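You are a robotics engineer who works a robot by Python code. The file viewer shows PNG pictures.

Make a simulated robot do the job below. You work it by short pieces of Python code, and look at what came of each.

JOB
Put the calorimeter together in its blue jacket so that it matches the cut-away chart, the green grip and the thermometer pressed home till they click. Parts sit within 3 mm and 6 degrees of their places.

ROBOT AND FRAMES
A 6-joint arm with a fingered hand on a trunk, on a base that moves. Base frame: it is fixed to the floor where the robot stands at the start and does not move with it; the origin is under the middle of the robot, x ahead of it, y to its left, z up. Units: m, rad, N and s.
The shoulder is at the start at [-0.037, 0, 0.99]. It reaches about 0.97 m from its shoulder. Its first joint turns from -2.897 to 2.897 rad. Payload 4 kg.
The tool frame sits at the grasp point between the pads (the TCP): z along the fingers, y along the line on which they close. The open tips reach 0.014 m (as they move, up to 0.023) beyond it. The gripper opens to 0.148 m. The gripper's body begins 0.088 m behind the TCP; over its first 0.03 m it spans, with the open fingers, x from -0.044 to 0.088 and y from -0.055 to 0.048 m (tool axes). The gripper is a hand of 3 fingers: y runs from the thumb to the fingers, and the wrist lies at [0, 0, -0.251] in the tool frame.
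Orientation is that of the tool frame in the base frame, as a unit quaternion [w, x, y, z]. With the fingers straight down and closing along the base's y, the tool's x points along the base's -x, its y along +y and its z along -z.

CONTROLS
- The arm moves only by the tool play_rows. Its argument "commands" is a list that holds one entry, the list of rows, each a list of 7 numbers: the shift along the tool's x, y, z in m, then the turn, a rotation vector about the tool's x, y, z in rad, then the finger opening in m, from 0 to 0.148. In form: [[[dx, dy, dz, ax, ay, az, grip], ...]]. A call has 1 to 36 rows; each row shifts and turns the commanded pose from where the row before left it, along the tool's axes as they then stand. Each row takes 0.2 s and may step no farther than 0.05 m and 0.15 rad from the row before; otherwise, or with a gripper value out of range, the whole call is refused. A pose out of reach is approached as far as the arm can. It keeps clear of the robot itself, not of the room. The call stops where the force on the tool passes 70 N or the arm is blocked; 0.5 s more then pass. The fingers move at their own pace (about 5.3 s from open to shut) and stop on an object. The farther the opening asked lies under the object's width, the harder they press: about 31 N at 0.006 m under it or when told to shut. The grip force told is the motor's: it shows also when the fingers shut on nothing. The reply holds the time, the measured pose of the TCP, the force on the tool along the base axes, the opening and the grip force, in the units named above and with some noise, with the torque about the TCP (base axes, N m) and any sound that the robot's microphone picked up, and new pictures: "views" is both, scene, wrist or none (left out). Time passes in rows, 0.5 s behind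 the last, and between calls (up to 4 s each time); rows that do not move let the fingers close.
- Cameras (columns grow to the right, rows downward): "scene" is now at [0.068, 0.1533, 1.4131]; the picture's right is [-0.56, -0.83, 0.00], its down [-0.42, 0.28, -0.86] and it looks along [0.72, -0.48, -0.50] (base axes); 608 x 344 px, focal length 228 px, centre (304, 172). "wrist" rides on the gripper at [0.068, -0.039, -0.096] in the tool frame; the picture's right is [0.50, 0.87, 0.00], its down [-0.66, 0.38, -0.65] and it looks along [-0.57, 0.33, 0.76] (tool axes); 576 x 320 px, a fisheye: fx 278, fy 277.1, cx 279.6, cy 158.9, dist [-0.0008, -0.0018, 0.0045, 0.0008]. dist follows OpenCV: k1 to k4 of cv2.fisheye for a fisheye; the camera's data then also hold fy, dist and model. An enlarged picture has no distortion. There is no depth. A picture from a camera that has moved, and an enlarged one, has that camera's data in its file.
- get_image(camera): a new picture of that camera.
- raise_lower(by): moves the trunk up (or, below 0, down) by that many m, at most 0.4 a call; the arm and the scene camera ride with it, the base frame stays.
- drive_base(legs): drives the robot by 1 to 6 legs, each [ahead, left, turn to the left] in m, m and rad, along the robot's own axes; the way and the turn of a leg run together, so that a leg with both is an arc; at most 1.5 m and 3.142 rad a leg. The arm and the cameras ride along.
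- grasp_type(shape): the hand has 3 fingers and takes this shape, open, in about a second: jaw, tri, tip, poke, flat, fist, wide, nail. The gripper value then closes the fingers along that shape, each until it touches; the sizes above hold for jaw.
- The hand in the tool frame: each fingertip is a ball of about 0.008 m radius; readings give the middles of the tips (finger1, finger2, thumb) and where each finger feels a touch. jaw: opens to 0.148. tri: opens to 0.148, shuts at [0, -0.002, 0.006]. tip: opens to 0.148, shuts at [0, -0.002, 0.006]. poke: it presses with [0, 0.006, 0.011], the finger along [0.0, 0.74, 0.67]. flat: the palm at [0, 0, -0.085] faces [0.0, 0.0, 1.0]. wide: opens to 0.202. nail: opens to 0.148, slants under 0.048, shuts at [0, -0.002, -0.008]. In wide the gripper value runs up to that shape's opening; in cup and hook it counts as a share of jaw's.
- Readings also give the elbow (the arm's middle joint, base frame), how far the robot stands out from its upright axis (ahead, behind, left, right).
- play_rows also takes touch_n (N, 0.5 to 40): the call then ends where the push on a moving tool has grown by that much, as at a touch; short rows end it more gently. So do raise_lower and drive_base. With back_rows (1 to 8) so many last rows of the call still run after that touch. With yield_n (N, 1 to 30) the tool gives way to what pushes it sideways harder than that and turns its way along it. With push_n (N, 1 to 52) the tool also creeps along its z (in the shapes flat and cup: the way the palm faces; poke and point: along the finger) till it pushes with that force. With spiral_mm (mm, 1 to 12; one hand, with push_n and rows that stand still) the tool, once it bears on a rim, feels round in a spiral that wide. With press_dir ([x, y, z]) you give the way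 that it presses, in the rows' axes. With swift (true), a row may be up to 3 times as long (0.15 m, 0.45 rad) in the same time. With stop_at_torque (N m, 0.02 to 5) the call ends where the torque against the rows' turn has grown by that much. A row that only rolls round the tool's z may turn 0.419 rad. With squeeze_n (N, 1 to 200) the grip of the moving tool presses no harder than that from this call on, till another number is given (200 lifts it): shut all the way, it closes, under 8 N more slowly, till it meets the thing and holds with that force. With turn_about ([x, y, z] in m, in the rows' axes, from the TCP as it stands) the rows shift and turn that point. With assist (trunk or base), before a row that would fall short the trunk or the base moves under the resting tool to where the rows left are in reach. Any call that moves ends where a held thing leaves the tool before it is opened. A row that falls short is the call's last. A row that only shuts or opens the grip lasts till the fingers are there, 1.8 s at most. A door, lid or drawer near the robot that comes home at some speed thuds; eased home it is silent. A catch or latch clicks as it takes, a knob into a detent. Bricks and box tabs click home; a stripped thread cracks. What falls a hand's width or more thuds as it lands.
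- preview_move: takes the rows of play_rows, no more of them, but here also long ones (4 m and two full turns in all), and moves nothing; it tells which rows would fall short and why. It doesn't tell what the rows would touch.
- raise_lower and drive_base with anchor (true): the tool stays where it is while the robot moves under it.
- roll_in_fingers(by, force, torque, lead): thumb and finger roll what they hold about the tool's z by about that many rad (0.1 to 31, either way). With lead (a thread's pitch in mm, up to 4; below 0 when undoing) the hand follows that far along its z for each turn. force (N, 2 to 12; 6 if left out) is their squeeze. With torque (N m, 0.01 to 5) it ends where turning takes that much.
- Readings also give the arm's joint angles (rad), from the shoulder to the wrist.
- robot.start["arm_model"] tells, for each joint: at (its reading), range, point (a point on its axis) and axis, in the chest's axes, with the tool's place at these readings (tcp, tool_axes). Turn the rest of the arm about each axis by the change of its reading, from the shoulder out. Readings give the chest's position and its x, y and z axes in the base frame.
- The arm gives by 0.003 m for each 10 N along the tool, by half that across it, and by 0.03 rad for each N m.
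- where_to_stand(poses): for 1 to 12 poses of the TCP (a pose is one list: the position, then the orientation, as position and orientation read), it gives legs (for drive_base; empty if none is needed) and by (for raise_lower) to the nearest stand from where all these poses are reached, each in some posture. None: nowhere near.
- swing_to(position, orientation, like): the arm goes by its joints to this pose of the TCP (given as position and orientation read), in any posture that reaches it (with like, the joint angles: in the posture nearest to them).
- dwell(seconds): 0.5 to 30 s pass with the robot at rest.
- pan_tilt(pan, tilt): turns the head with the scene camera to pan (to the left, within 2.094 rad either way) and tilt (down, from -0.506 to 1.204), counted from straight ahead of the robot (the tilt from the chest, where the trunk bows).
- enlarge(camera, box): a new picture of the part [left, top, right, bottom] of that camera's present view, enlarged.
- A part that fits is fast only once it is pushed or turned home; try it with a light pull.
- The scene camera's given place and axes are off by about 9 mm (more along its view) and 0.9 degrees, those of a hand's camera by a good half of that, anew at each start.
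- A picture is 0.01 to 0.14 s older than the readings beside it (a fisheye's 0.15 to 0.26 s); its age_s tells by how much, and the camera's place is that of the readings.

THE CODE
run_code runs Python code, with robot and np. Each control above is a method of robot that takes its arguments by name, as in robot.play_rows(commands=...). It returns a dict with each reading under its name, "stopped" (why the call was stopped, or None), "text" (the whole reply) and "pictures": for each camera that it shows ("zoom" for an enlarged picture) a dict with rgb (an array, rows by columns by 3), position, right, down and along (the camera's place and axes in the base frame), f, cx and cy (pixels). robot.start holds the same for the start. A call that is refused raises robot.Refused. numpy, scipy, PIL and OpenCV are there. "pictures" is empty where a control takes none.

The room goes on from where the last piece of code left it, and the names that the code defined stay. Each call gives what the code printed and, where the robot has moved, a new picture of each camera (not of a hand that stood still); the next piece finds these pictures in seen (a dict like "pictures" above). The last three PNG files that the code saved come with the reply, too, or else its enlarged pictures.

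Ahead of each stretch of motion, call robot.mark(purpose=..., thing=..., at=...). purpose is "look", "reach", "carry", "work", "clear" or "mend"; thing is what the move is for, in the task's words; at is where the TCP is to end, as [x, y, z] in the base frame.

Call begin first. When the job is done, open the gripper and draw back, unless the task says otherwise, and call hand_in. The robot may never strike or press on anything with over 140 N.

Request:
begin()

```text
The code runs in /workdir/runs/start0.
t: 0.0
position: [0.3227, 0.1235, 1.2451]
orientation: [0.0, 0.0, 1.0, 0.0]
wrist_force: [0.1, 0.2, -0.9]
torque: [-0.02, 0.01, 0.0]
gripper_width: 0.1479
finger_force: 0.1
shape: jaw
fingertips: [[0.0711, 0.0415, 0.0061], [-0.0716, 0.0409, 0.0059], [0.0004, -0.0811, 0.0056]]
joint angles: [-0.454, -0.129, 0.0, 1.232, -0.091, 1.857, -1.152]
elbow: [0.0295, -0.0036, 1.3596]
trunk travel left (down, up): [-0.14, 0.177]
robot x, y, heading: [0.0004, 0.0013, 0.001]
stands out: [0.406, 0.316, 0.368, 0.26]
chest position: [-0.066, -0.0005, 0.9961]
chest axes: [[0.9798, 0.0, -0.1998], [0.0, 1.0, 0.0], [0.1998, 0.0, 0.9798]]
head pan, tilt: [-0.593, 0.529]
at 0 s; pictures: scene, wrist
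```

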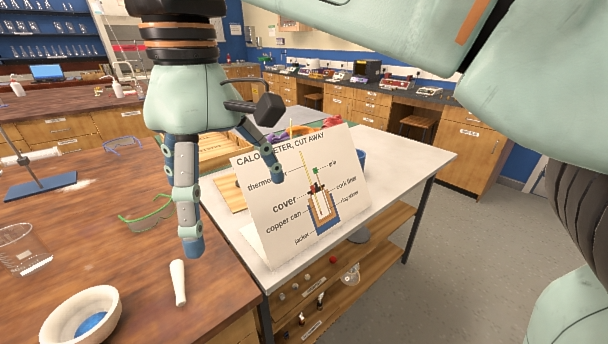

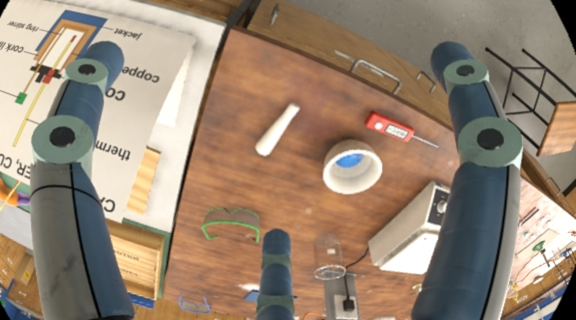

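```python
from PIL import Image
print(robot.start.keys())
for k,v in robot.start.items():
    if k not in ('pictures','text'): print(k,v)
for c,p in robot.start['pictures'].items():
    print(c,{k:v for k,v in p.items() if k!='rgb'})
r=robot.enlarge(camera='scene',box=[220,110,390,280])
print({k:v for k,v in r['pictures']['zoom'].items() if k!='rgb'}, r['pictures']['zoom']['rgb'].shape)
r=robot.enlarge(camera='scene',box=[285,140,365,240])
r=robot.enlarge(camera='wrist',box=[0,0,200,220])
```

```text
dict_keys(['stopped', 'text', 't', 'position', 'orientation', 'wrist_force', 'torque', 'gripper_width', 'finger_force', 'shape', 'fingertips', 'joint angles', 'elbow', 'trunk travel left (down, up)', 'robot x, y, heading', 'stands out', 'chest position', 'chest axes', 'head pan, tilt', 'pictures', 'arm_model'])
stopped None
t 0.0
position [0.3227, 0.1235, 1.2451]
orientation [0.0, 0.0, 1.0, 0.0]
wrist_force [0.1, 0.2, -0.9]
torque [-0.02, 0.01, 0.0]
gripper_width 0.1479
finger_force 0.1
shape jaw
fingertips [[0.0711, 0.0415, 0.0061], [-0.0716, 0.0409, 0.0059], [0.0004, -0.0811, 0.0056]]
joint angles [-0.454, -0.129, 0.0, 1.232, -0.091, 1.857, -1.152]
elbow [0.0295, -0.0036, 1.3596]
trunk travel left (down, up) [-0.14, 0.177]
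robot x, y, heading [0.0004, 0.0013, 0.001]
stands out [0.406, 0.316, 0.368, 0.26]
chest position [-0.066, -0.0005, 0.9961]
chest axes [[0.9798, 0.0, -0.1998], [0.0, 1.0, 0.0], [0.1998, 0.0, 0.9798]]
head pan, tilt [-0.593, 0.529]
arm_model {'at': [-0.45344, -0.13003, 0.0, 1.23168, -0.09163, 1.8572, -1.15122], 'range': [[-2.86234, 2.86234], [-1.46608, 2.05949], [0.0, 0.0], [0.03491, 2.56563], [-2.86234, 2.86234], [-2.00713, 2.00713], [-3.00197, 3.00197]], 'point': [[0.03, 0.0, -0.1675], [0.03, 0.0, 0.0], [0.0169, -0.0064, 0.1114], [0.0203, -0.0047, 0.3762], [0.0935, 0.0309, 0.4601], [0.2819, 0.1227, 0.5663], [0.2959, 0.1227, 0.4977]], 'axis': [[0.0, 0.0, -1.0], [-0.438, 0.899, 0.0], [0.0, 0.0, 0.0], [-0.438, 0.899, 0.0], [0.8019, 0.3907, 0.4521], [-0.399, 0.9133, -0.0815], [0.2001, -0.0001, -0.9798]], 'slides': [False, False, False, False, False, False, False], 'tcp': [0.3321, 0.1227, 0.3207], 'tool_axes': [[-0.9798, 0.0001, -0.2001], [0.0001, 1.0, 0.0], [0.2001, -0.0001, -0.9798]]}
scene {'position': array([0.068 , 0.1533, 1.4131]), 'right': array([-0.5587, -0.8294,  0.    ]), 'down': array([-0.4181,  0.2817, -0.8636]), 'along': array([ 0.7163, -0.4825, -0.5041]), 'f': 228.5, 'cx': 304.0, 'cy': 172.0, 'age_s': 0.05}
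wrist {'position': array([0.2547, 0.0829, 1.3406]), 'right': array([-4.990e-01,  8.666e-01,  1.000e-04]), 'down': array([0.6561, 0.3777, 0.6535]), 'along': array([ 0.5663,  0.3261, -0.757 ]), 'f': 278.0, 'cx': 279.6, 'cy': 158.9, 'fy': 277.1, 'dist': array([-0.0008, -0.0018,  0.0045,  0.0008]), 'model': 'fisheye', 'age_s': 0.195}
{'position': array([0.068 , 0.1533, 1.4131]), 'right': array([-0.5587, -0.8294,  0.    ]), 'down': array([-0.4181,  0.2817, -0.8636]), 'along': array([ 0.7163, -0.4825, -0.5041]), 'f': 462.3, 'cx': 302.0, 'cy': 125.5, 'age_s': 0.05} (344, 608, 3)
at 0 s; pictures: 002_zoom.png, 003_zoom.png, 004_zoom.png
```

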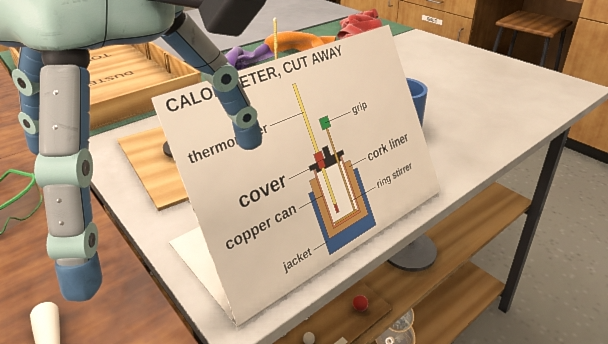

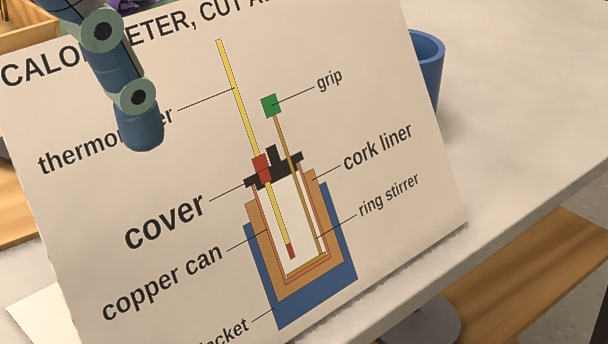

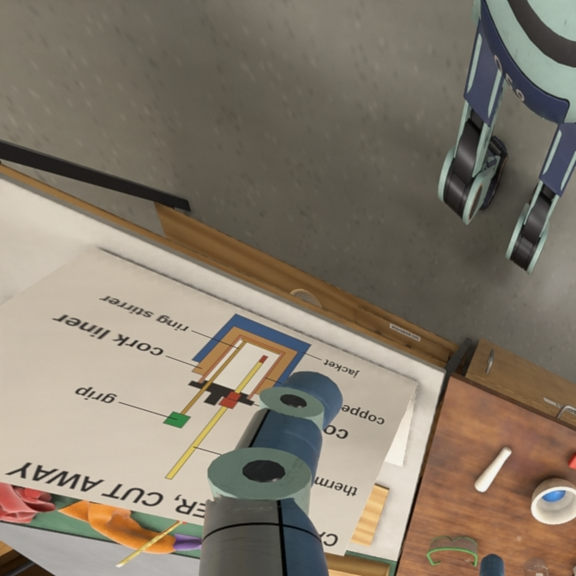

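```python
import cv2
def save(img,name,scale=1):
    im=Image.fromarray(img.astype(np.uint8))
    if scale!=1: im=im.resize((int(im.width*scale),int(im.height*scale)),Image.LANCZOS)
    im.save(name)
def ray(p,u,v):
    if p.get('model')=='fisheye':
        K=np.array([[p['f'],0,p['cx']],[0,p['fy'],p['cy']],[0,0,1]])
        xd=(u-p['cx'])/p['f']; yd=(v-p['cy'])/p['fy']
        td=np.hypot(xd,yd); k=p['dist']; th=td
        for i in range(20):
            th=td/(1+k[0]*th**2+k[1]*th**4+k[2]*th**6+k[3]*th**8)
        s=np.sin(th)/max(td,1e-9)
        d=xd*s*np.array(p['right'])+yd*s*np.array(p['down'])+np.cos(th)*np.array(p['along'])
    else:
        d=(u-p['cx'])/p['f']*np.array(p['right'])+(v-p['cy'])/p['f']*np.array(p['down'])+np.array(p['along'])
    return d/np.linalg.norm(d)
def onz(p,u,v,z):
    d=ray(p,u,v); o=np.array(p['position']); return o+d*(z-o[2])/d[2]
def proj(p,X):
    X=np.array(X)-np.array(p['position'])
    x,y,z=X@p['right'],X@p['down'],X@p['along']
    if p.get('model')=='fisheye':
        rr=np.hypot(x,y); th=np.arctan2(rr,z);k=p['dist']
        td=th*(1+k[0]*th**2+k[1]*th**4+k[2]*th**6+k[3]*th**8)
        return np.stack([p['cx']+p['f']*td*x/rr,p['cy']+p['fy']*td*y/rr],-1)
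    return np.stack([p['cx']+p['f']*x/z,p['cy']+p['f']*y/z],-1)
def tri(obs):
    A=np.zeros((3,3));b=np.zeros(3)
    for p,u,v in obs:
        d=ray(p,u,v);M=np.eye(3)-np.outer(d,d);A+=M;b+=M@np.array(p['position'])
    X=np.linalg.solve(A,b)
    return X,[np.round(proj(p,X)-[u,v],1) for p,u,v in obs]
r=robot.enlarge(camera='scene',box=[290,180,350,240]);zc1=r['pictures']['zoom'];save(zc1['rgb'],'a.png',2)
r=robot.enlarge(camera='scene',box=[285,145,345,205]);zc2=r['pictures']['zoom'];save(zc2['rgb'],'b.png',2)
r=robot.enlarge(camera='wrist',box=[0,0,130,160]);zc3=r['pictures']['zoom'];save(zc3['rgb'],'c.png',2)
S0=robot.start['pictures']['scene'];W0=robot.start['pictures']['wrist']
print(tri([(S0,315,171),(W0,20,98)]))
print(tri([(S0,178,262),(W0,262,151)]))
print(tri([(S0,181,304),(W0,294,106)]))
```

```text
(array([ 0.58401068, -0.23456311,  1.03696513]), [array([-0.8,  0.9]), array([-2.1,  0.2])])
(array([0.52504889, 0.20221489, 0.97085369]), [array([-2.4, -1.2]), array([-0.9, -3.3])])
(array([0.44223508, 0.21696571, 0.93353829]), [array([-1.9, -0.5]), array([-0.9, -2.2])])
at 0 s; pictures: a.png, b.png, c.png
```

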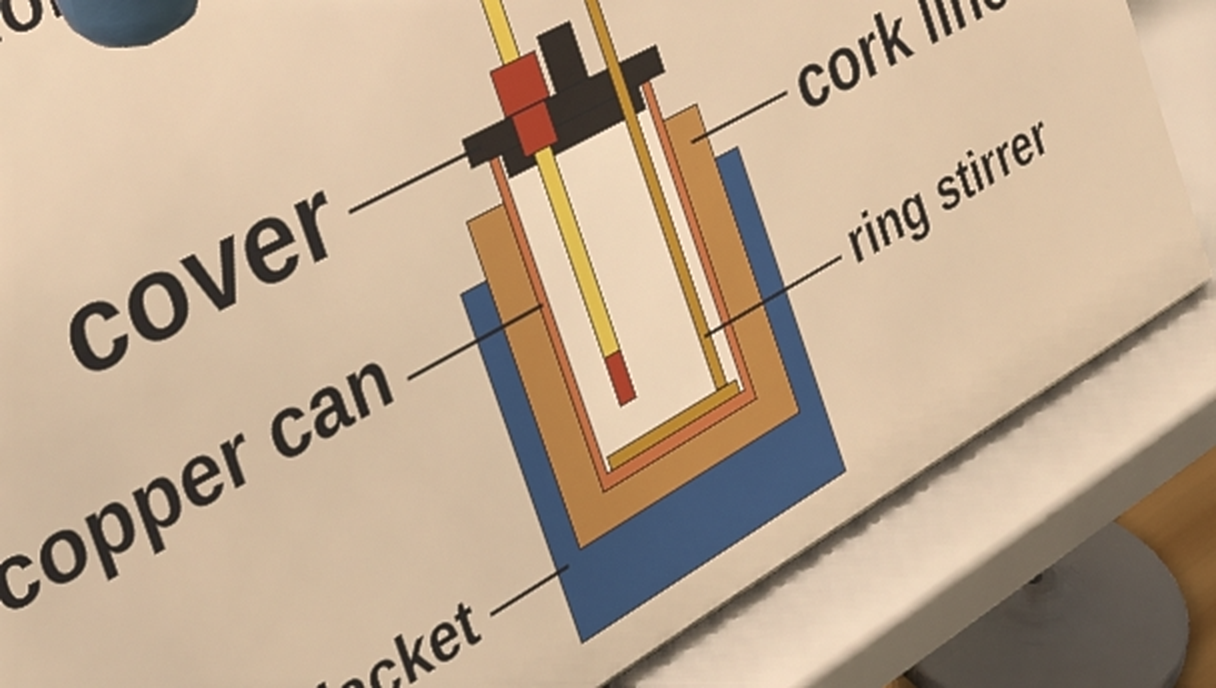

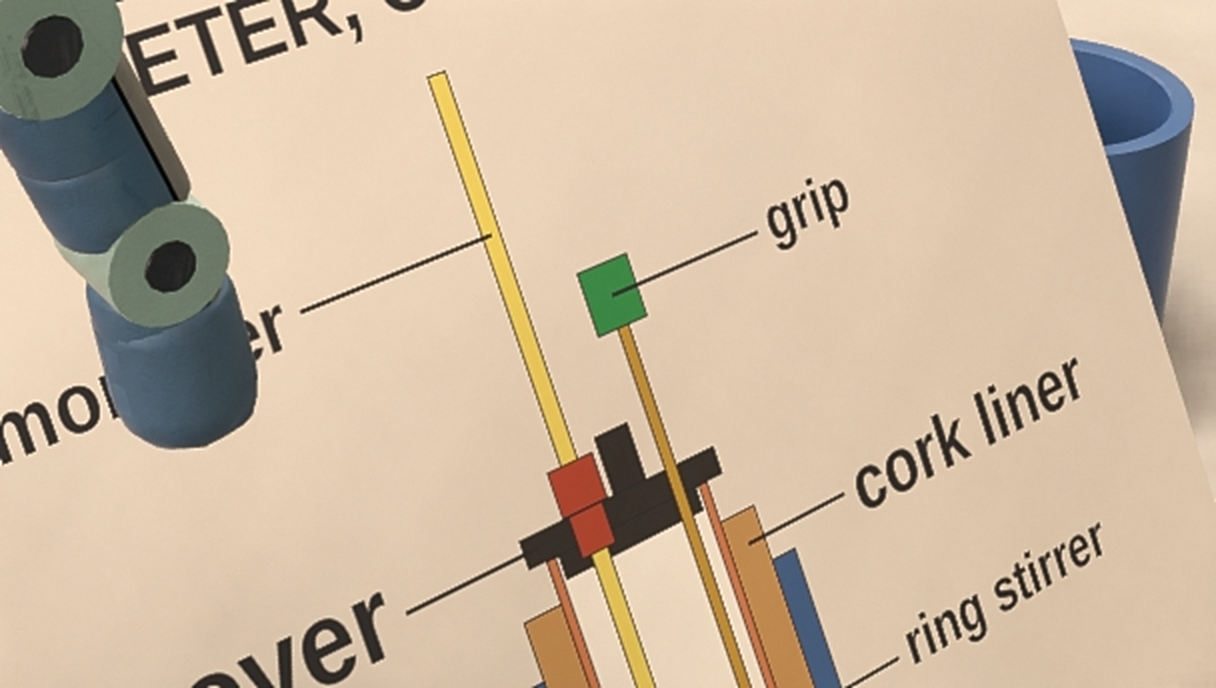

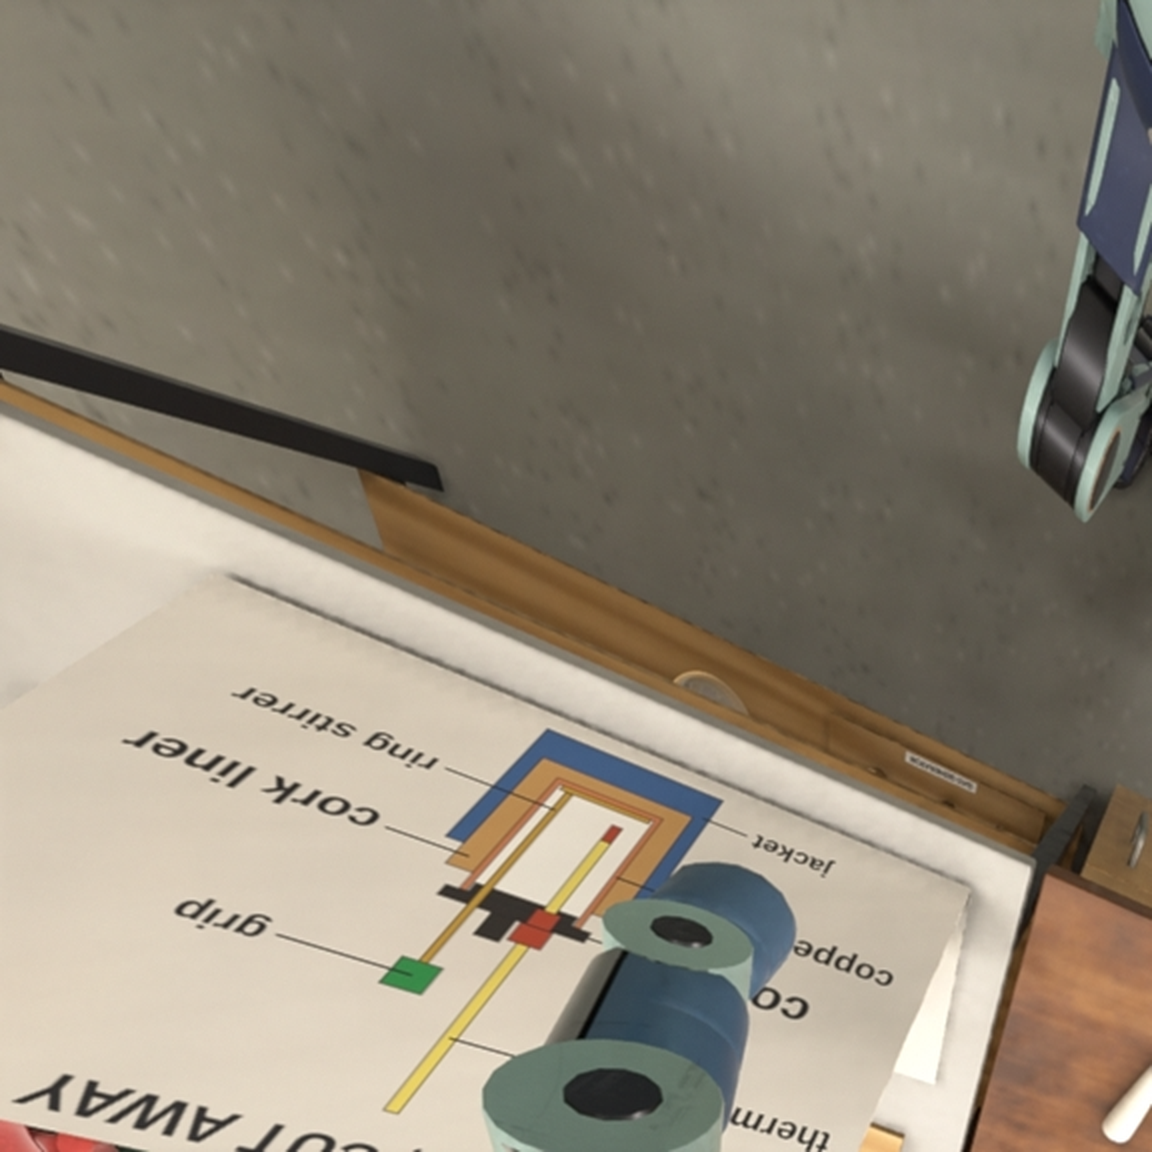

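```python
r=robot.enlarge(camera='scene',box=[230,250,310,320]);z1=r['pictures']['zoom'];save(z1['rgb'],'a.png',2)
r=robot.enlarge(camera='scene',box=[180,70,470,230]);z2=r['pictures']['zoom'];save(z2['rgb'],'b.png',2)
save(S0['rgb'],'c.png',2)
print(tri([(zc1,583/2,642/2),(zc3,722/2,800/2)]))
print(tri([(zc1,846/2,470/2),(zc3,547/2,729/2)]))
print(tri([(zc2,436/2,74/2),(zc3,392/2,1111/2)]))
print(tri([(zc1,1208/2,284/2),(zc3,228/2,574/2)]))
for z in (0.85,0.9):
  for uv in [(267,292),(458,153),(296,105),(205,195)]:
    print(z,uv,onz(S0,*uv,z))
for uv in [(404,264),(478,199),(436,178),(500,180),(548,199)]:
    print(uv,onz(S0,*uv,0))
```

```text
(array([ 0.44950908, -0.14586528,  0.90990852]), [array([-10.9,   5.4]), array([-5.6, -3.5])])
(array([ 0.4712857 , -0.25744389,  0.89326234]), [array([-9.,  7.]), array([-7.4, -3.4])])
(array([ 0.6572797 , -0.22407015,  1.08042587]), [array([-4.7,  6.8]), array([-6.8,  0.7])])
(array([ 0.49187292, -0.43919372,  0.86460829]), [array([-6.6,  8.1]), array([-11.1,  -3.9])])
0.85 (267, 292) [0.41327936 0.03554439 0.85      ]
0.85 (458, 153) [ 0.55585274 -1.23384234  0.85      ]
0.85 (296, 105) [ 1.994815   -1.04989771  0.85      ]
0.85 (205, 195) [0.94098259 0.06298049 0.85      ]
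0.9 (267, 292) [0.38262057 0.04600041 0.9       ]
0.9 (458, 153) [ 0.51253426 -1.11067218  0.9       ]
0.9 (296, 105) [ 1.82372505 -0.94306076  0.9       ]
0.9 (205, 195) [0.86346682 0.07100033 0.9       ]
(404, 264) [ 5.71413569e-01 -1.06113927e+00 -2.22044605e-16]
(478, 199) [ 6.30897791e-01 -2.36634126e+00 -2.22044605e-16]
(436, 178) [ 1.09426344e+00 -2.40646494e+00 -2.22044605e-16]
(500, 180) [ 6.56228750e-01 -2.97808434e+00 -2.22044605e-16]
(548, 199) [ 0.23188471 -2.95868321  0.        ]
at 0 s; pictures: a.png, b.png, c.png
```

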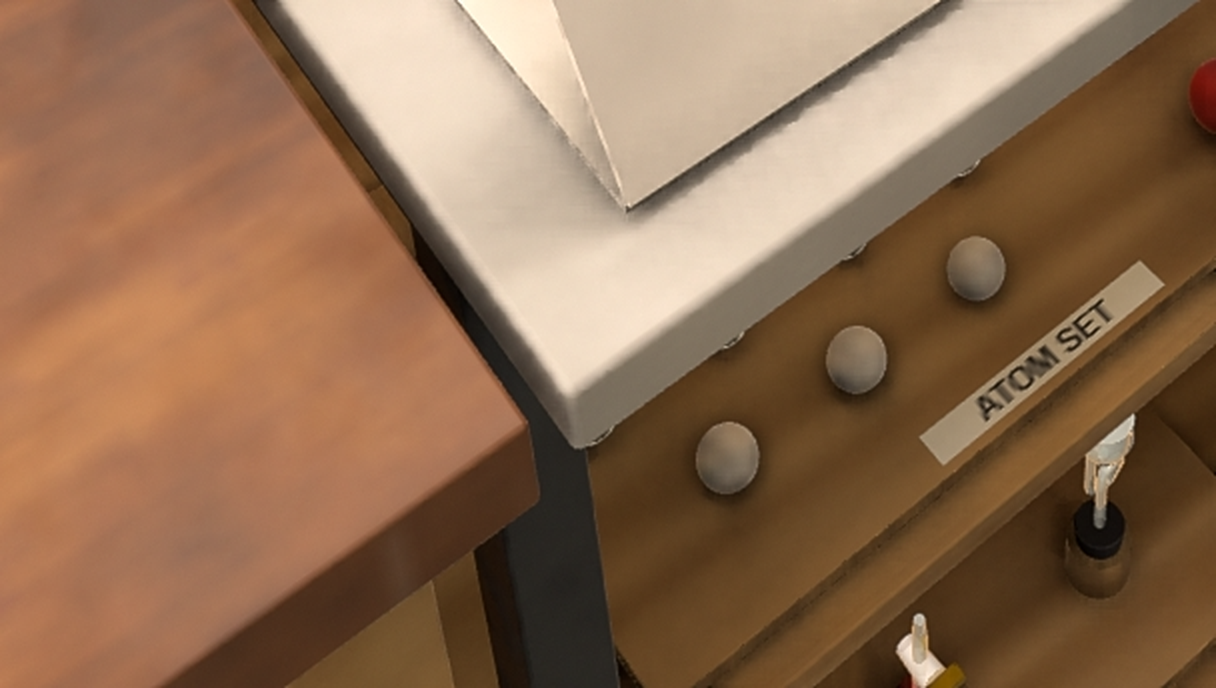

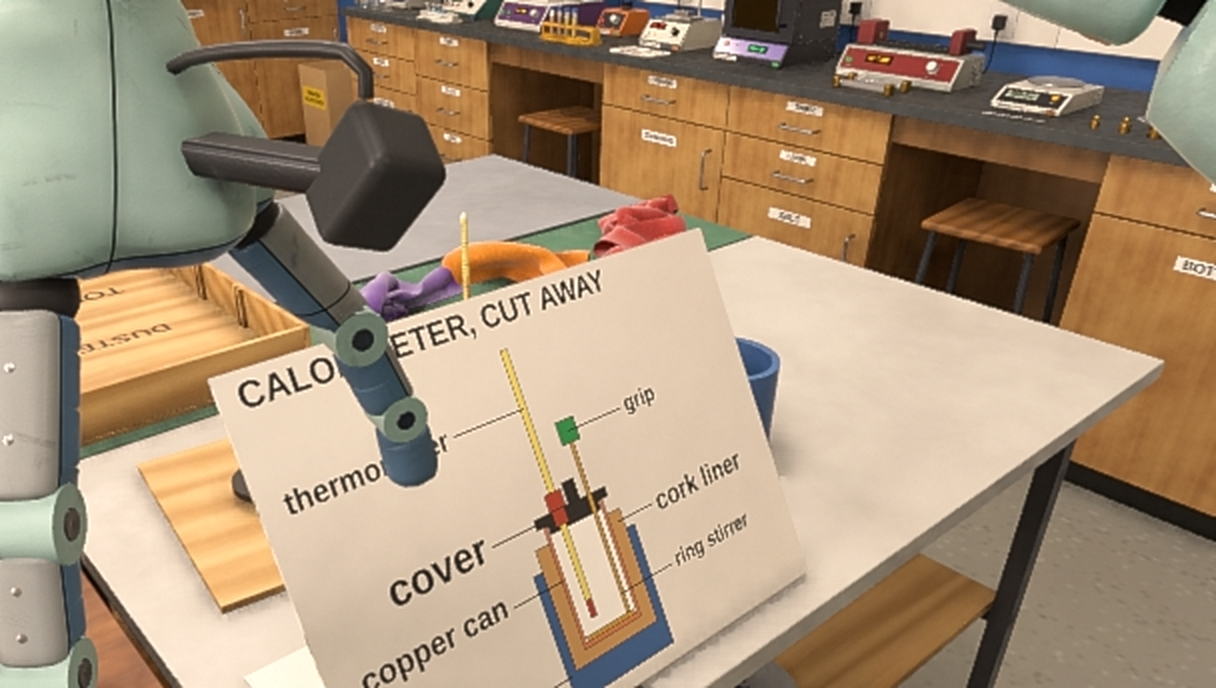

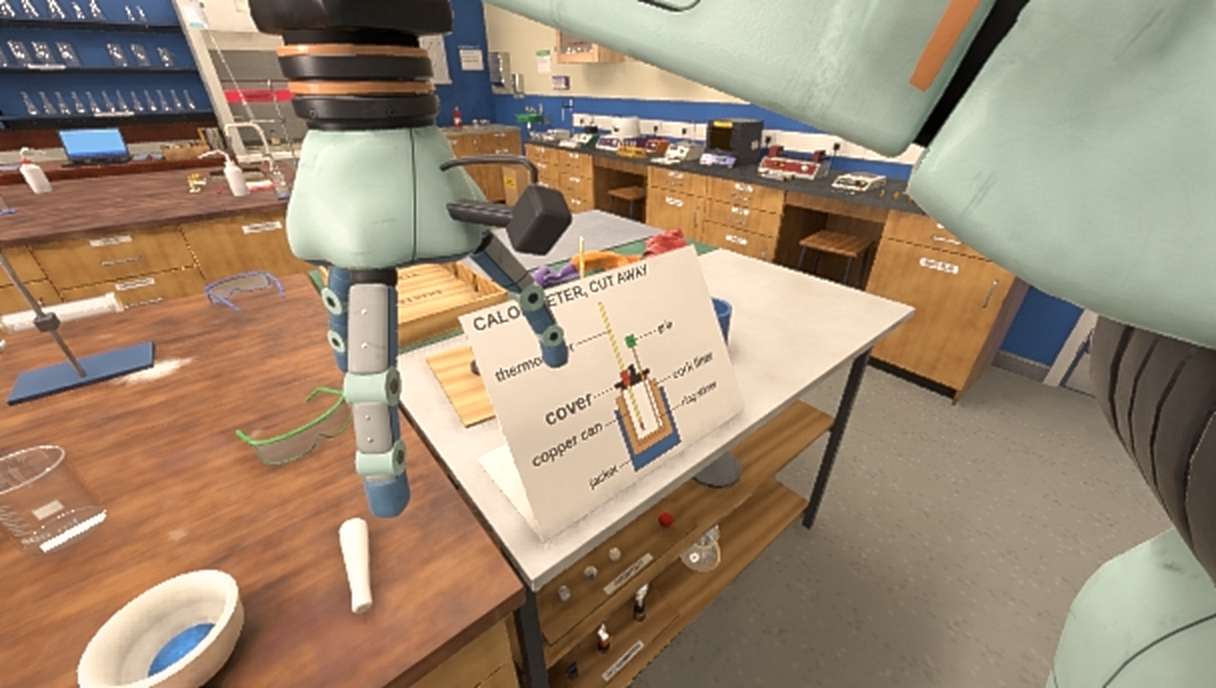

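```python
for zt in (0.85,0.88,0.9):
    BL=onz(z1,627/2,209/2,zt);BR=onz(z2,806/2,576/2,zt)
    e=(BR-BL)/np.linalg.norm(BR-BL)
    o=S0['position']
    d=ray(z2,208/2,380/2);TL=o+d*((BL-o)@e)/(d@e)
    d=ray(z2,700/2,229/2);TR=o+d*((BR-o)@e)/(d@e)
    print(zt,BL.round(3),BR.round(3),TL.round(3),TR.round(3),onz(z2,208/2,380/2,TR[2]).round(3))
    print(' board',onz(z2,224/2,610/2,zt).round(3),onz(z2,138/2,468/2,zt).round(3),'jacket base',onz(z2,770/2,440/2,zt).round(3),'tab',onz(z2,80/2,460/2,zt).round(3),onz(z2,755/2,236/2,zt).round(3),onz(z2,1163/2,361/2,zt).round(3),onz(z1,572/2,393/2,zt).round(3))
r=robot.enlarge(camera='wrist',box=[0,0,576,200]);w1=r['pictures']['zoom'];save(w1['rgb'],'a.png',2)
r=robot.enlarge(camera='wrist',box=[100,0,400,100]);w2=r['pictures']['zoom'];save(w2['rgb'],'b.png',2)
print({k:v for k,v in w1.items() if k!='rgb'});print({k:v for k,v in w2.items() if k!='rgb'})
```

```text
0.85 [ 0.461 -0.003  0.85 ] [ 0.505 -0.462  0.85 ] [0.631 0.014 1.136] [ 0.67  -0.447  1.141] [0.622 0.016 1.141]
 board [0.761 0.004 0.85 ] [1.046 0.003 0.85 ] jacket base [ 0.699 -0.621  0.85 ] tab [1.099 0.052 0.85 ] [ 1.228 -1.143  0.85 ] [ 0.551 -1.216  0.85 ] [0.419 0.035 0.85 ]
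0.88 [0.44  0.006 0.88 ] [ 0.481 -0.43   0.88 ] [0.601 0.021 1.151] [ 0.638 -0.415  1.155] [0.592 0.023 1.155]
 board [0.724 0.012 0.88 ] [0.994 0.011 0.88 ] jacket base [ 0.666 -0.58   0.88 ] tab [1.044 0.057 0.88 ] [ 1.166 -1.074  0.88 ] [ 0.525 -1.143  0.88 ] [0.4   0.041 0.88 ]
0.9 [0.426 0.011 0.9  ] [ 0.466 -0.408  0.9  ] [0.581 0.026 1.161] [ 0.617 -0.393  1.165] [0.573 0.028 1.165]
 board [0.699 0.017 0.9  ] [0.959 0.016 0.9  ] jacket base [ 0.643 -0.552  0.9  ] tab [1.008 0.061 0.9  ] [ 1.125 -1.028  0.9  ] [ 0.508 -1.095  0.9  ] [0.388 0.045 0.9  ]
{'position': array([0.2547, 0.0829, 1.3406]), 'right': array([-4.990e-01,  8.666e-01,  1.000e-04]), 'down': array([0.6561, 0.3777, 0.6535]), 'along': array([ 0.5663,  0.3261, -0.757 ]), 'f': 134.3, 'cx': 287.8, 'cy': 287.8, 'age_s': 0.195}
{'position': array([0.2547, 0.0829, 1.3406]), 'right': array([-4.990e-01,  8.666e-01,  1.000e-04]), 'down': array([0.6561, 0.3777, 0.6535]), 'along': array([ 0.5663,  0.3261, -0.757 ]), 'f': 410.9, 'cx': 359.2, 'cy': 491.8, 'age_s': 0.195}
at 0 s; pictures: a.png, b.png
```

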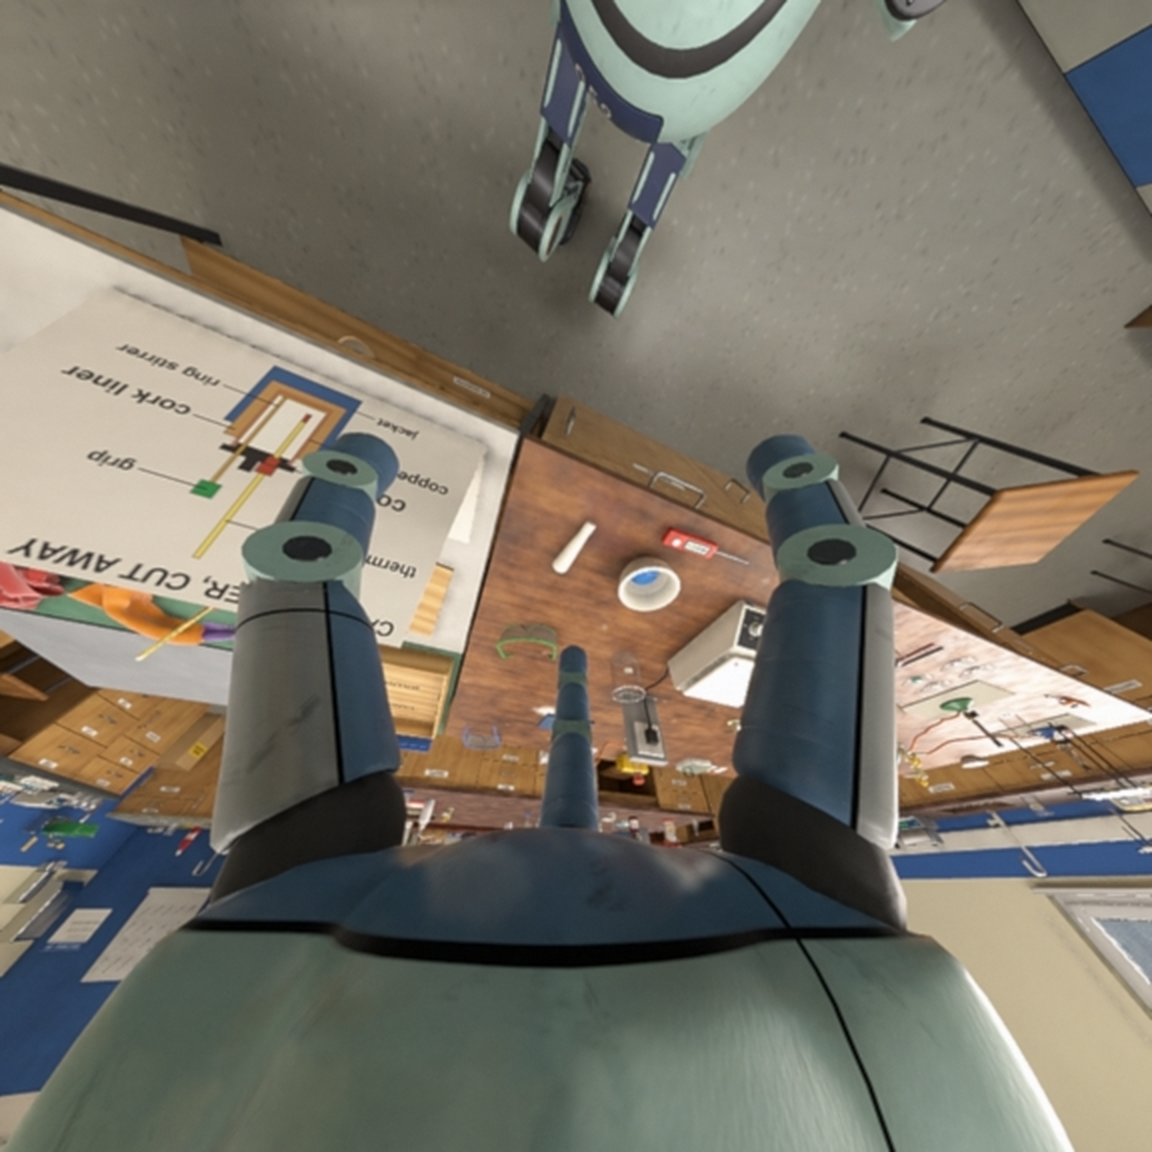

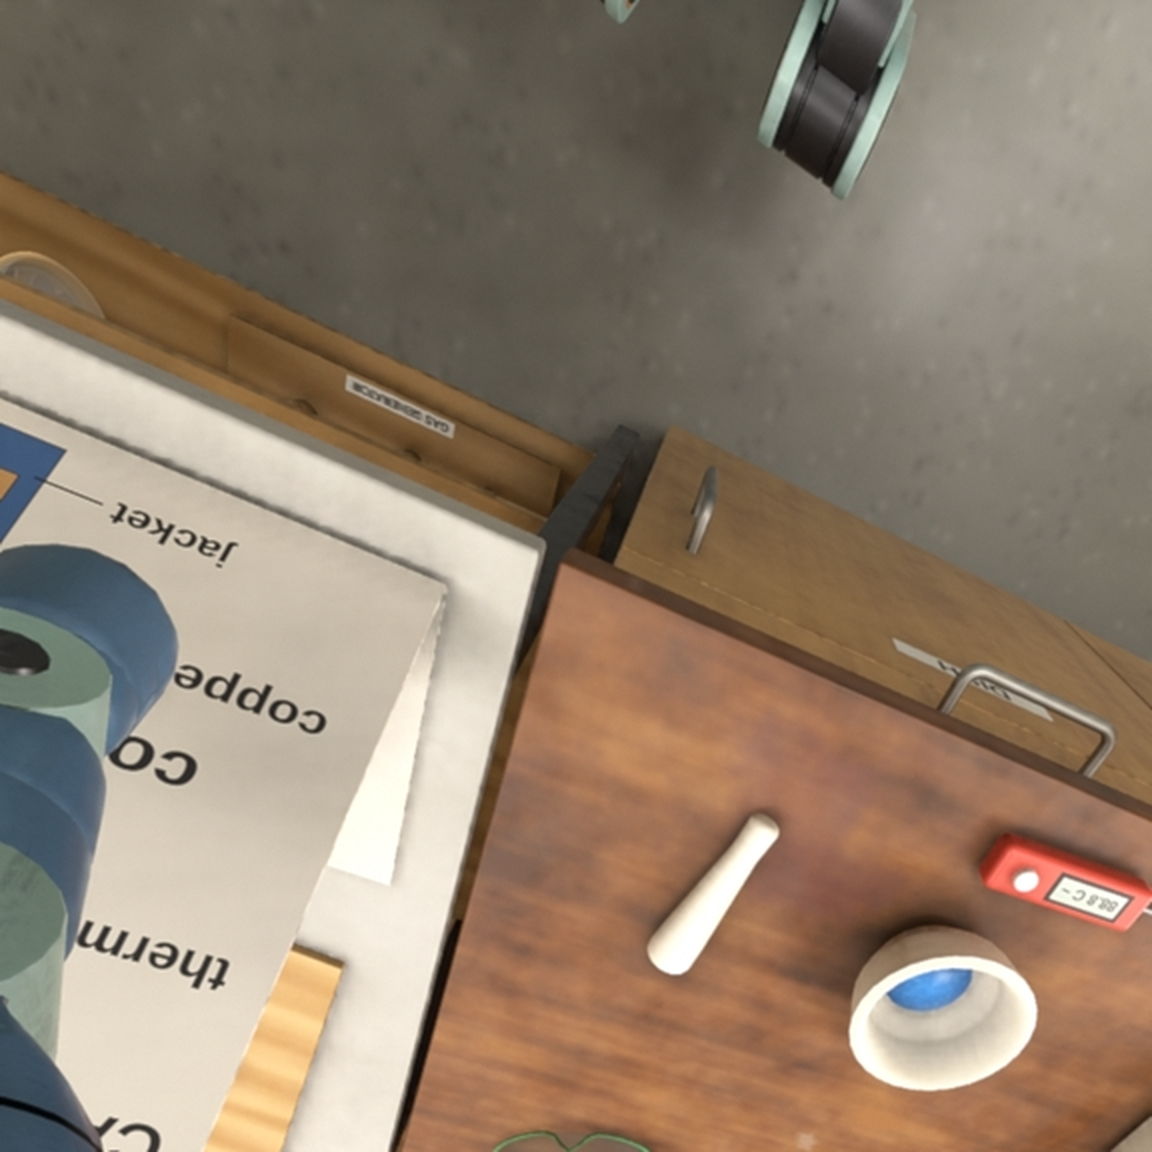

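```python
qd=[0,0,1,0]
for P in ([[0.85,-0.2,0.95],[0.7,-0.54,1.0],[0.7,-0.54,1.25]],[[0.85,-0.08,0.92],[0.85,-0.2,1.2],[0.7,-0.54,1.0],[0.7,-0.54,1.25]],[[0.95,-0.08,0.92],[0.7,-0.54,1.0]],[[0.7,-0.54,1.0]]):
    r=robot.where_to_stand(poses=[p+qd for p in P]);print(r['text'])
print(tri([(z2,464/2,213/2),(w1,138/2,659/2)]))
for uv in [(612,315),(545,260),(660,140)]:
    for z in (0,0.35,0.8): print(uv,z,onz(w1,uv[0]/2,uv[1]/2,z).round(3))
print(onz(w1,218/2,240/2,0),onz(w2,627/2,428/2,0),onz(w2,543/2,541/2,0.88),onz(w2,543/2,541/2,0.85))
```

```text
legs: [[0.225, -0.375, 0.0], [0.0, 0.0, -0.262]]
by: 0.1
legs: None
by: None
legs: None
by: None
legs: [[0.225, -0.3, 0.0]]
by: 0.1
(array([ 1.91439729, -0.9346295 ,  0.75591189]), [array([-0.4, -0.7]), array([ 0.2, -0.5])])
(612, 315) 0 [0.122 0.157 0.   ]
(612, 315) 0.35 [0.157 0.138 0.35 ]
(612, 315) 0.8 [0.201 0.113 0.8  ]
(545, 260) 0 [ 0.125 -0.107  0.   ]
(545, 260) 0.35 [ 0.159 -0.058  0.35 ]
(545, 260) 0.8 [0.202 0.006 0.8  ]
(660, 140) 0 [-0.228  0.072  0.   ]
(660, 140) 0.35 [-0.102  0.075  0.35 ]
(660, 140) 0.8 [0.06  0.079 0.8  ]
[ 0.6047355  -1.02420622  0.        ] [0.45400107 0.05423133 0.        ] [0.38737737 0.05703233 0.88      ] [0.39601897 0.0553475  0.85      ]
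at 0 s; pictures: scene, wrist
```

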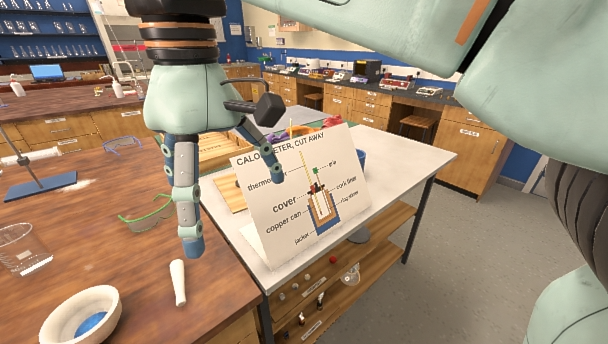

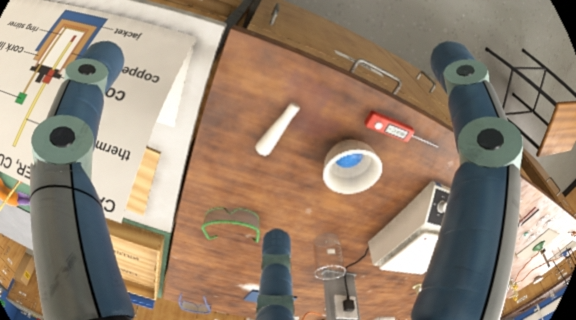

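```python
def show(r,keys=('stopped','position','orientation','wrist_force','torque','gripper_width','finger_force','joint angles','robot x, y, heading')):
    print(r['text'])
robot.mark(purpose='look',thing='calorimeter parts behind the chart',at=[0.5,-0.68,1.42])
r=robot.raise_lower(by=0.17);show(r)
r=robot.drive_base(legs=[[0.17,-0.8,0.0]]);show(r)
r=robot.pan_tilt(pan=0.6,tilt=0.72);show(r)
S1=r['pictures']['scene'];save(S1['rgb'],'a.png',2)
```

```text
t: 2.6
position: [0.3207, 0.1221, 1.4141]
orientation: [0.002, 0.0, 1.0, 0.0]
wrist_force: [0.0, -0.2, 0.8]
torque: [0.03, -0.04, 0.01]
gripper_width: 0.1479
finger_force: 0.1
shape: jaw
fingertips: [[0.0711, 0.0415, 0.0061], [-0.0716, 0.0409, 0.0059], [0.0004, -0.0811, 0.0056]]
joint angles: [-0.4, -0.096, 0.0, 1.325, -0.035, 1.834, -1.182]
elbow: [0.0229, 0.0023, 1.5384]
trunk travel left (down, up): [-0.31, 0.007]
robot x, y, heading: [0.0002, 0.0013, 0.001]
stands out: [0.403, 0.26, 0.368, 0.26]
chest position: [-0.0434, 0.0011, 1.1636]
chest axes: [[0.9967, 0.0, -0.0811], [0.0, 1.0, -0.0001], [0.0811, 0.0001, 0.9967]]
head pan, tilt: [-0.593, 0.529]
t: 10.0
position: [0.494, -0.682, 1.4142]
orientation: [0.001, 0.001, 1.0, 0.0]
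wrist_force: [0.7, -0.4, -0.8]
torque: [0.05, -0.01, -0.01]
gripper_width: 0.1479
finger_force: 0.0
shape: jaw
fingertips: [[0.0711, 0.0415, 0.0061], [-0.0716, 0.0409, 0.0059], [0.0004, -0.0811, 0.0056]]
joint angles: [-0.401, -0.094, 0.0, 1.323, -0.035, 1.836, -1.18]
elbow: [0.1915, -0.8031, 1.5365]
trunk travel left (down, up): [-0.309, 0.008]
robot x, y, heading: [0.1683, -0.8076, 0.001]
stands out: [0.406, 0.26, 0.367, 0.26]
chest position: [0.1302, -0.8045, 1.1645]
chest axes: [[0.9966, -0.0015, -0.0829], [0.0016, 1.0, 0.0003], [0.0829, -0.0004, 0.9966]]
head pan, tilt: [-0.593, 0.529]
t: 11.8
position: [0.4937, -0.6815, 1.4142]
orientation: [0.001, 0.001, 1.0, 0.0]
wrist_force: [0.0, -0.9, -0.5]
torque: [0.01, 0.01, 0.06]
gripper_width: 0.1479
finger_force: 0.1
shape: jaw
fingertips: [[0.0711, 0.0415, 0.0061], [-0.0716, 0.0409, 0.0059], [0.0004, -0.0811, 0.0056]]
joint angles: [-0.401, -0.094, 0.0, 1.323, -0.035, 1.836, -1.18]
elbow: [0.1915, -0.8031, 1.5365]
trunk travel left (down, up): [-0.309, 0.008]
robot x, y, heading: [0.1682, -0.8075, 0.001]
stands out: [0.406, 0.26, 0.389, 0.26]
chest position: [0.1299, -0.8042, 1.1645]
chest axes: [[0.9966, -0.0016, -0.0827], [0.0016, 1.0, 0.0], [0.0827, -0.0001, 0.9966]]
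head pan, tilt: [0.6, 0.721]
at 12 s; pictures: scene, wrist, a.png
```

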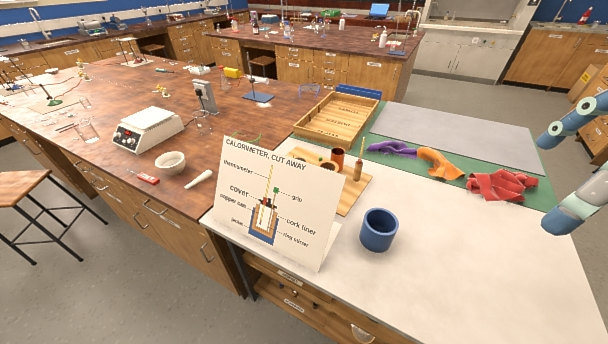

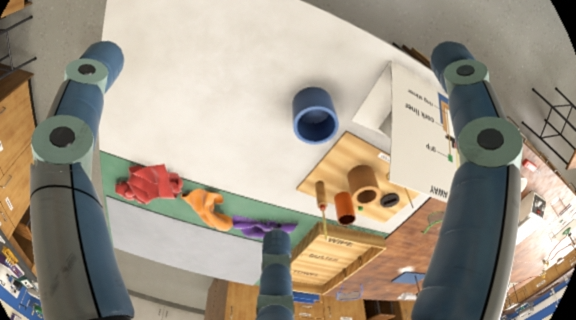

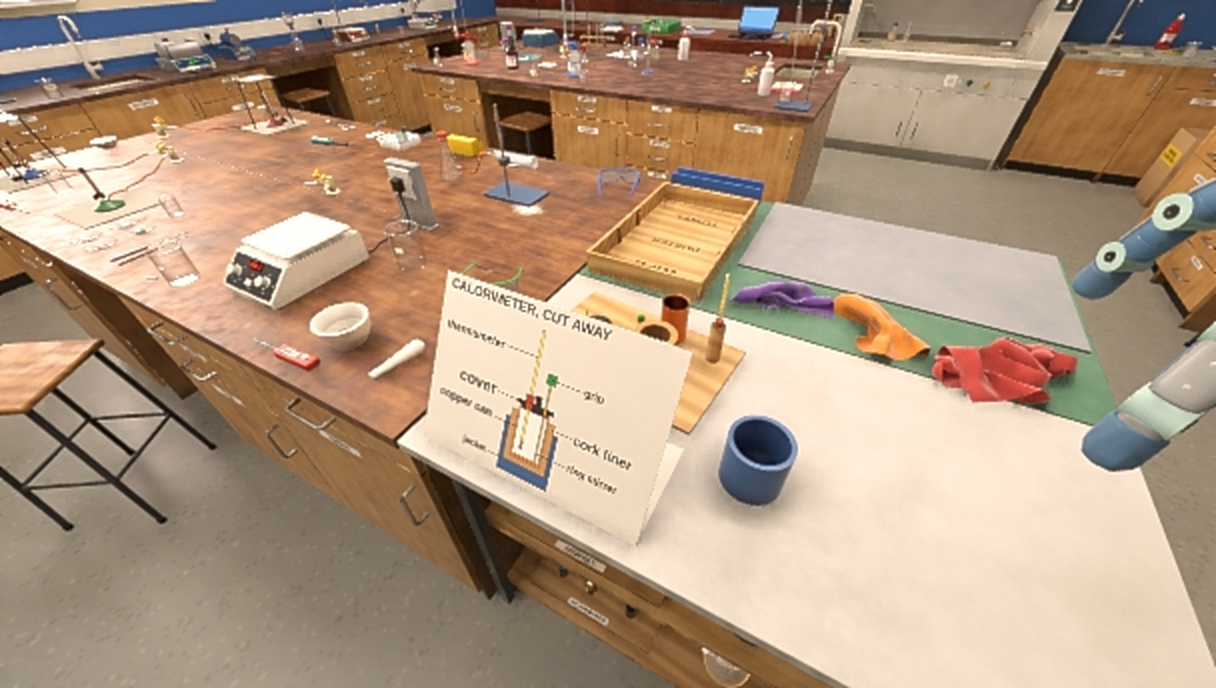

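```python
def zoom(cam,box,name=None,scale=2):
    r=robot.enlarge(camera=cam,box=[int(round(b)) for b in box]);p=r['pictures']['zoom']
    if name: save(p['rgb'],name,scale)
    return p
W1=seen['wrist']
wa=zoom('wrist',[295,125,425,255],'a.png')
sa=zoom('scene',[285,130,385,190],'b.png')
sb=zoom('scene',[330,200,430,256],'c.png')
for p in (wa,sa,sb): print({k:v for k,v in p.items() if k!='rgb'},p['rgb'].shape)
```

```text
{'position': array([ 0.4227, -0.7215,  1.5106]), 'right': array([-0.4985,  0.8669, -0.0026]), 'down': array([0.6536, 0.3777, 0.6559]), 'along': array([ 0.5696,  0.3253, -0.7548]), 'f': 1048.8, 'cx': -58.4, 'cy': 148.7, 'age_s': 0.2} (576, 576, 3)
{'position': array([ 0.2157, -0.541 ,  1.566 ]), 'right': array([ 0.5644, -0.8255,  0.    ]), 'down': array([-0.5451, -0.3727, -0.751 ]), 'along': array([ 0.6199,  0.4239, -0.6603]), 'f': 1310.0, 'cx': 126.3, 'cy': 240.8, 'age_s': 0.022} (344, 608, 3)
{'position': array([ 0.2157, -0.541 ,  1.566 ]), 'right': array([ 0.5644, -0.8255,  0.    ]), 'down': array([-0.5451, -0.3727, -0.751 ]), 'along': array([ 0.6199,  0.4239, -0.6603]), 'f': 1389.2, 'cx': -158.1, 'cy': -168.5, 'age_s': 0.022} (344, 608, 3)
at 12 s; pictures: a.png, b.png, c.png
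```

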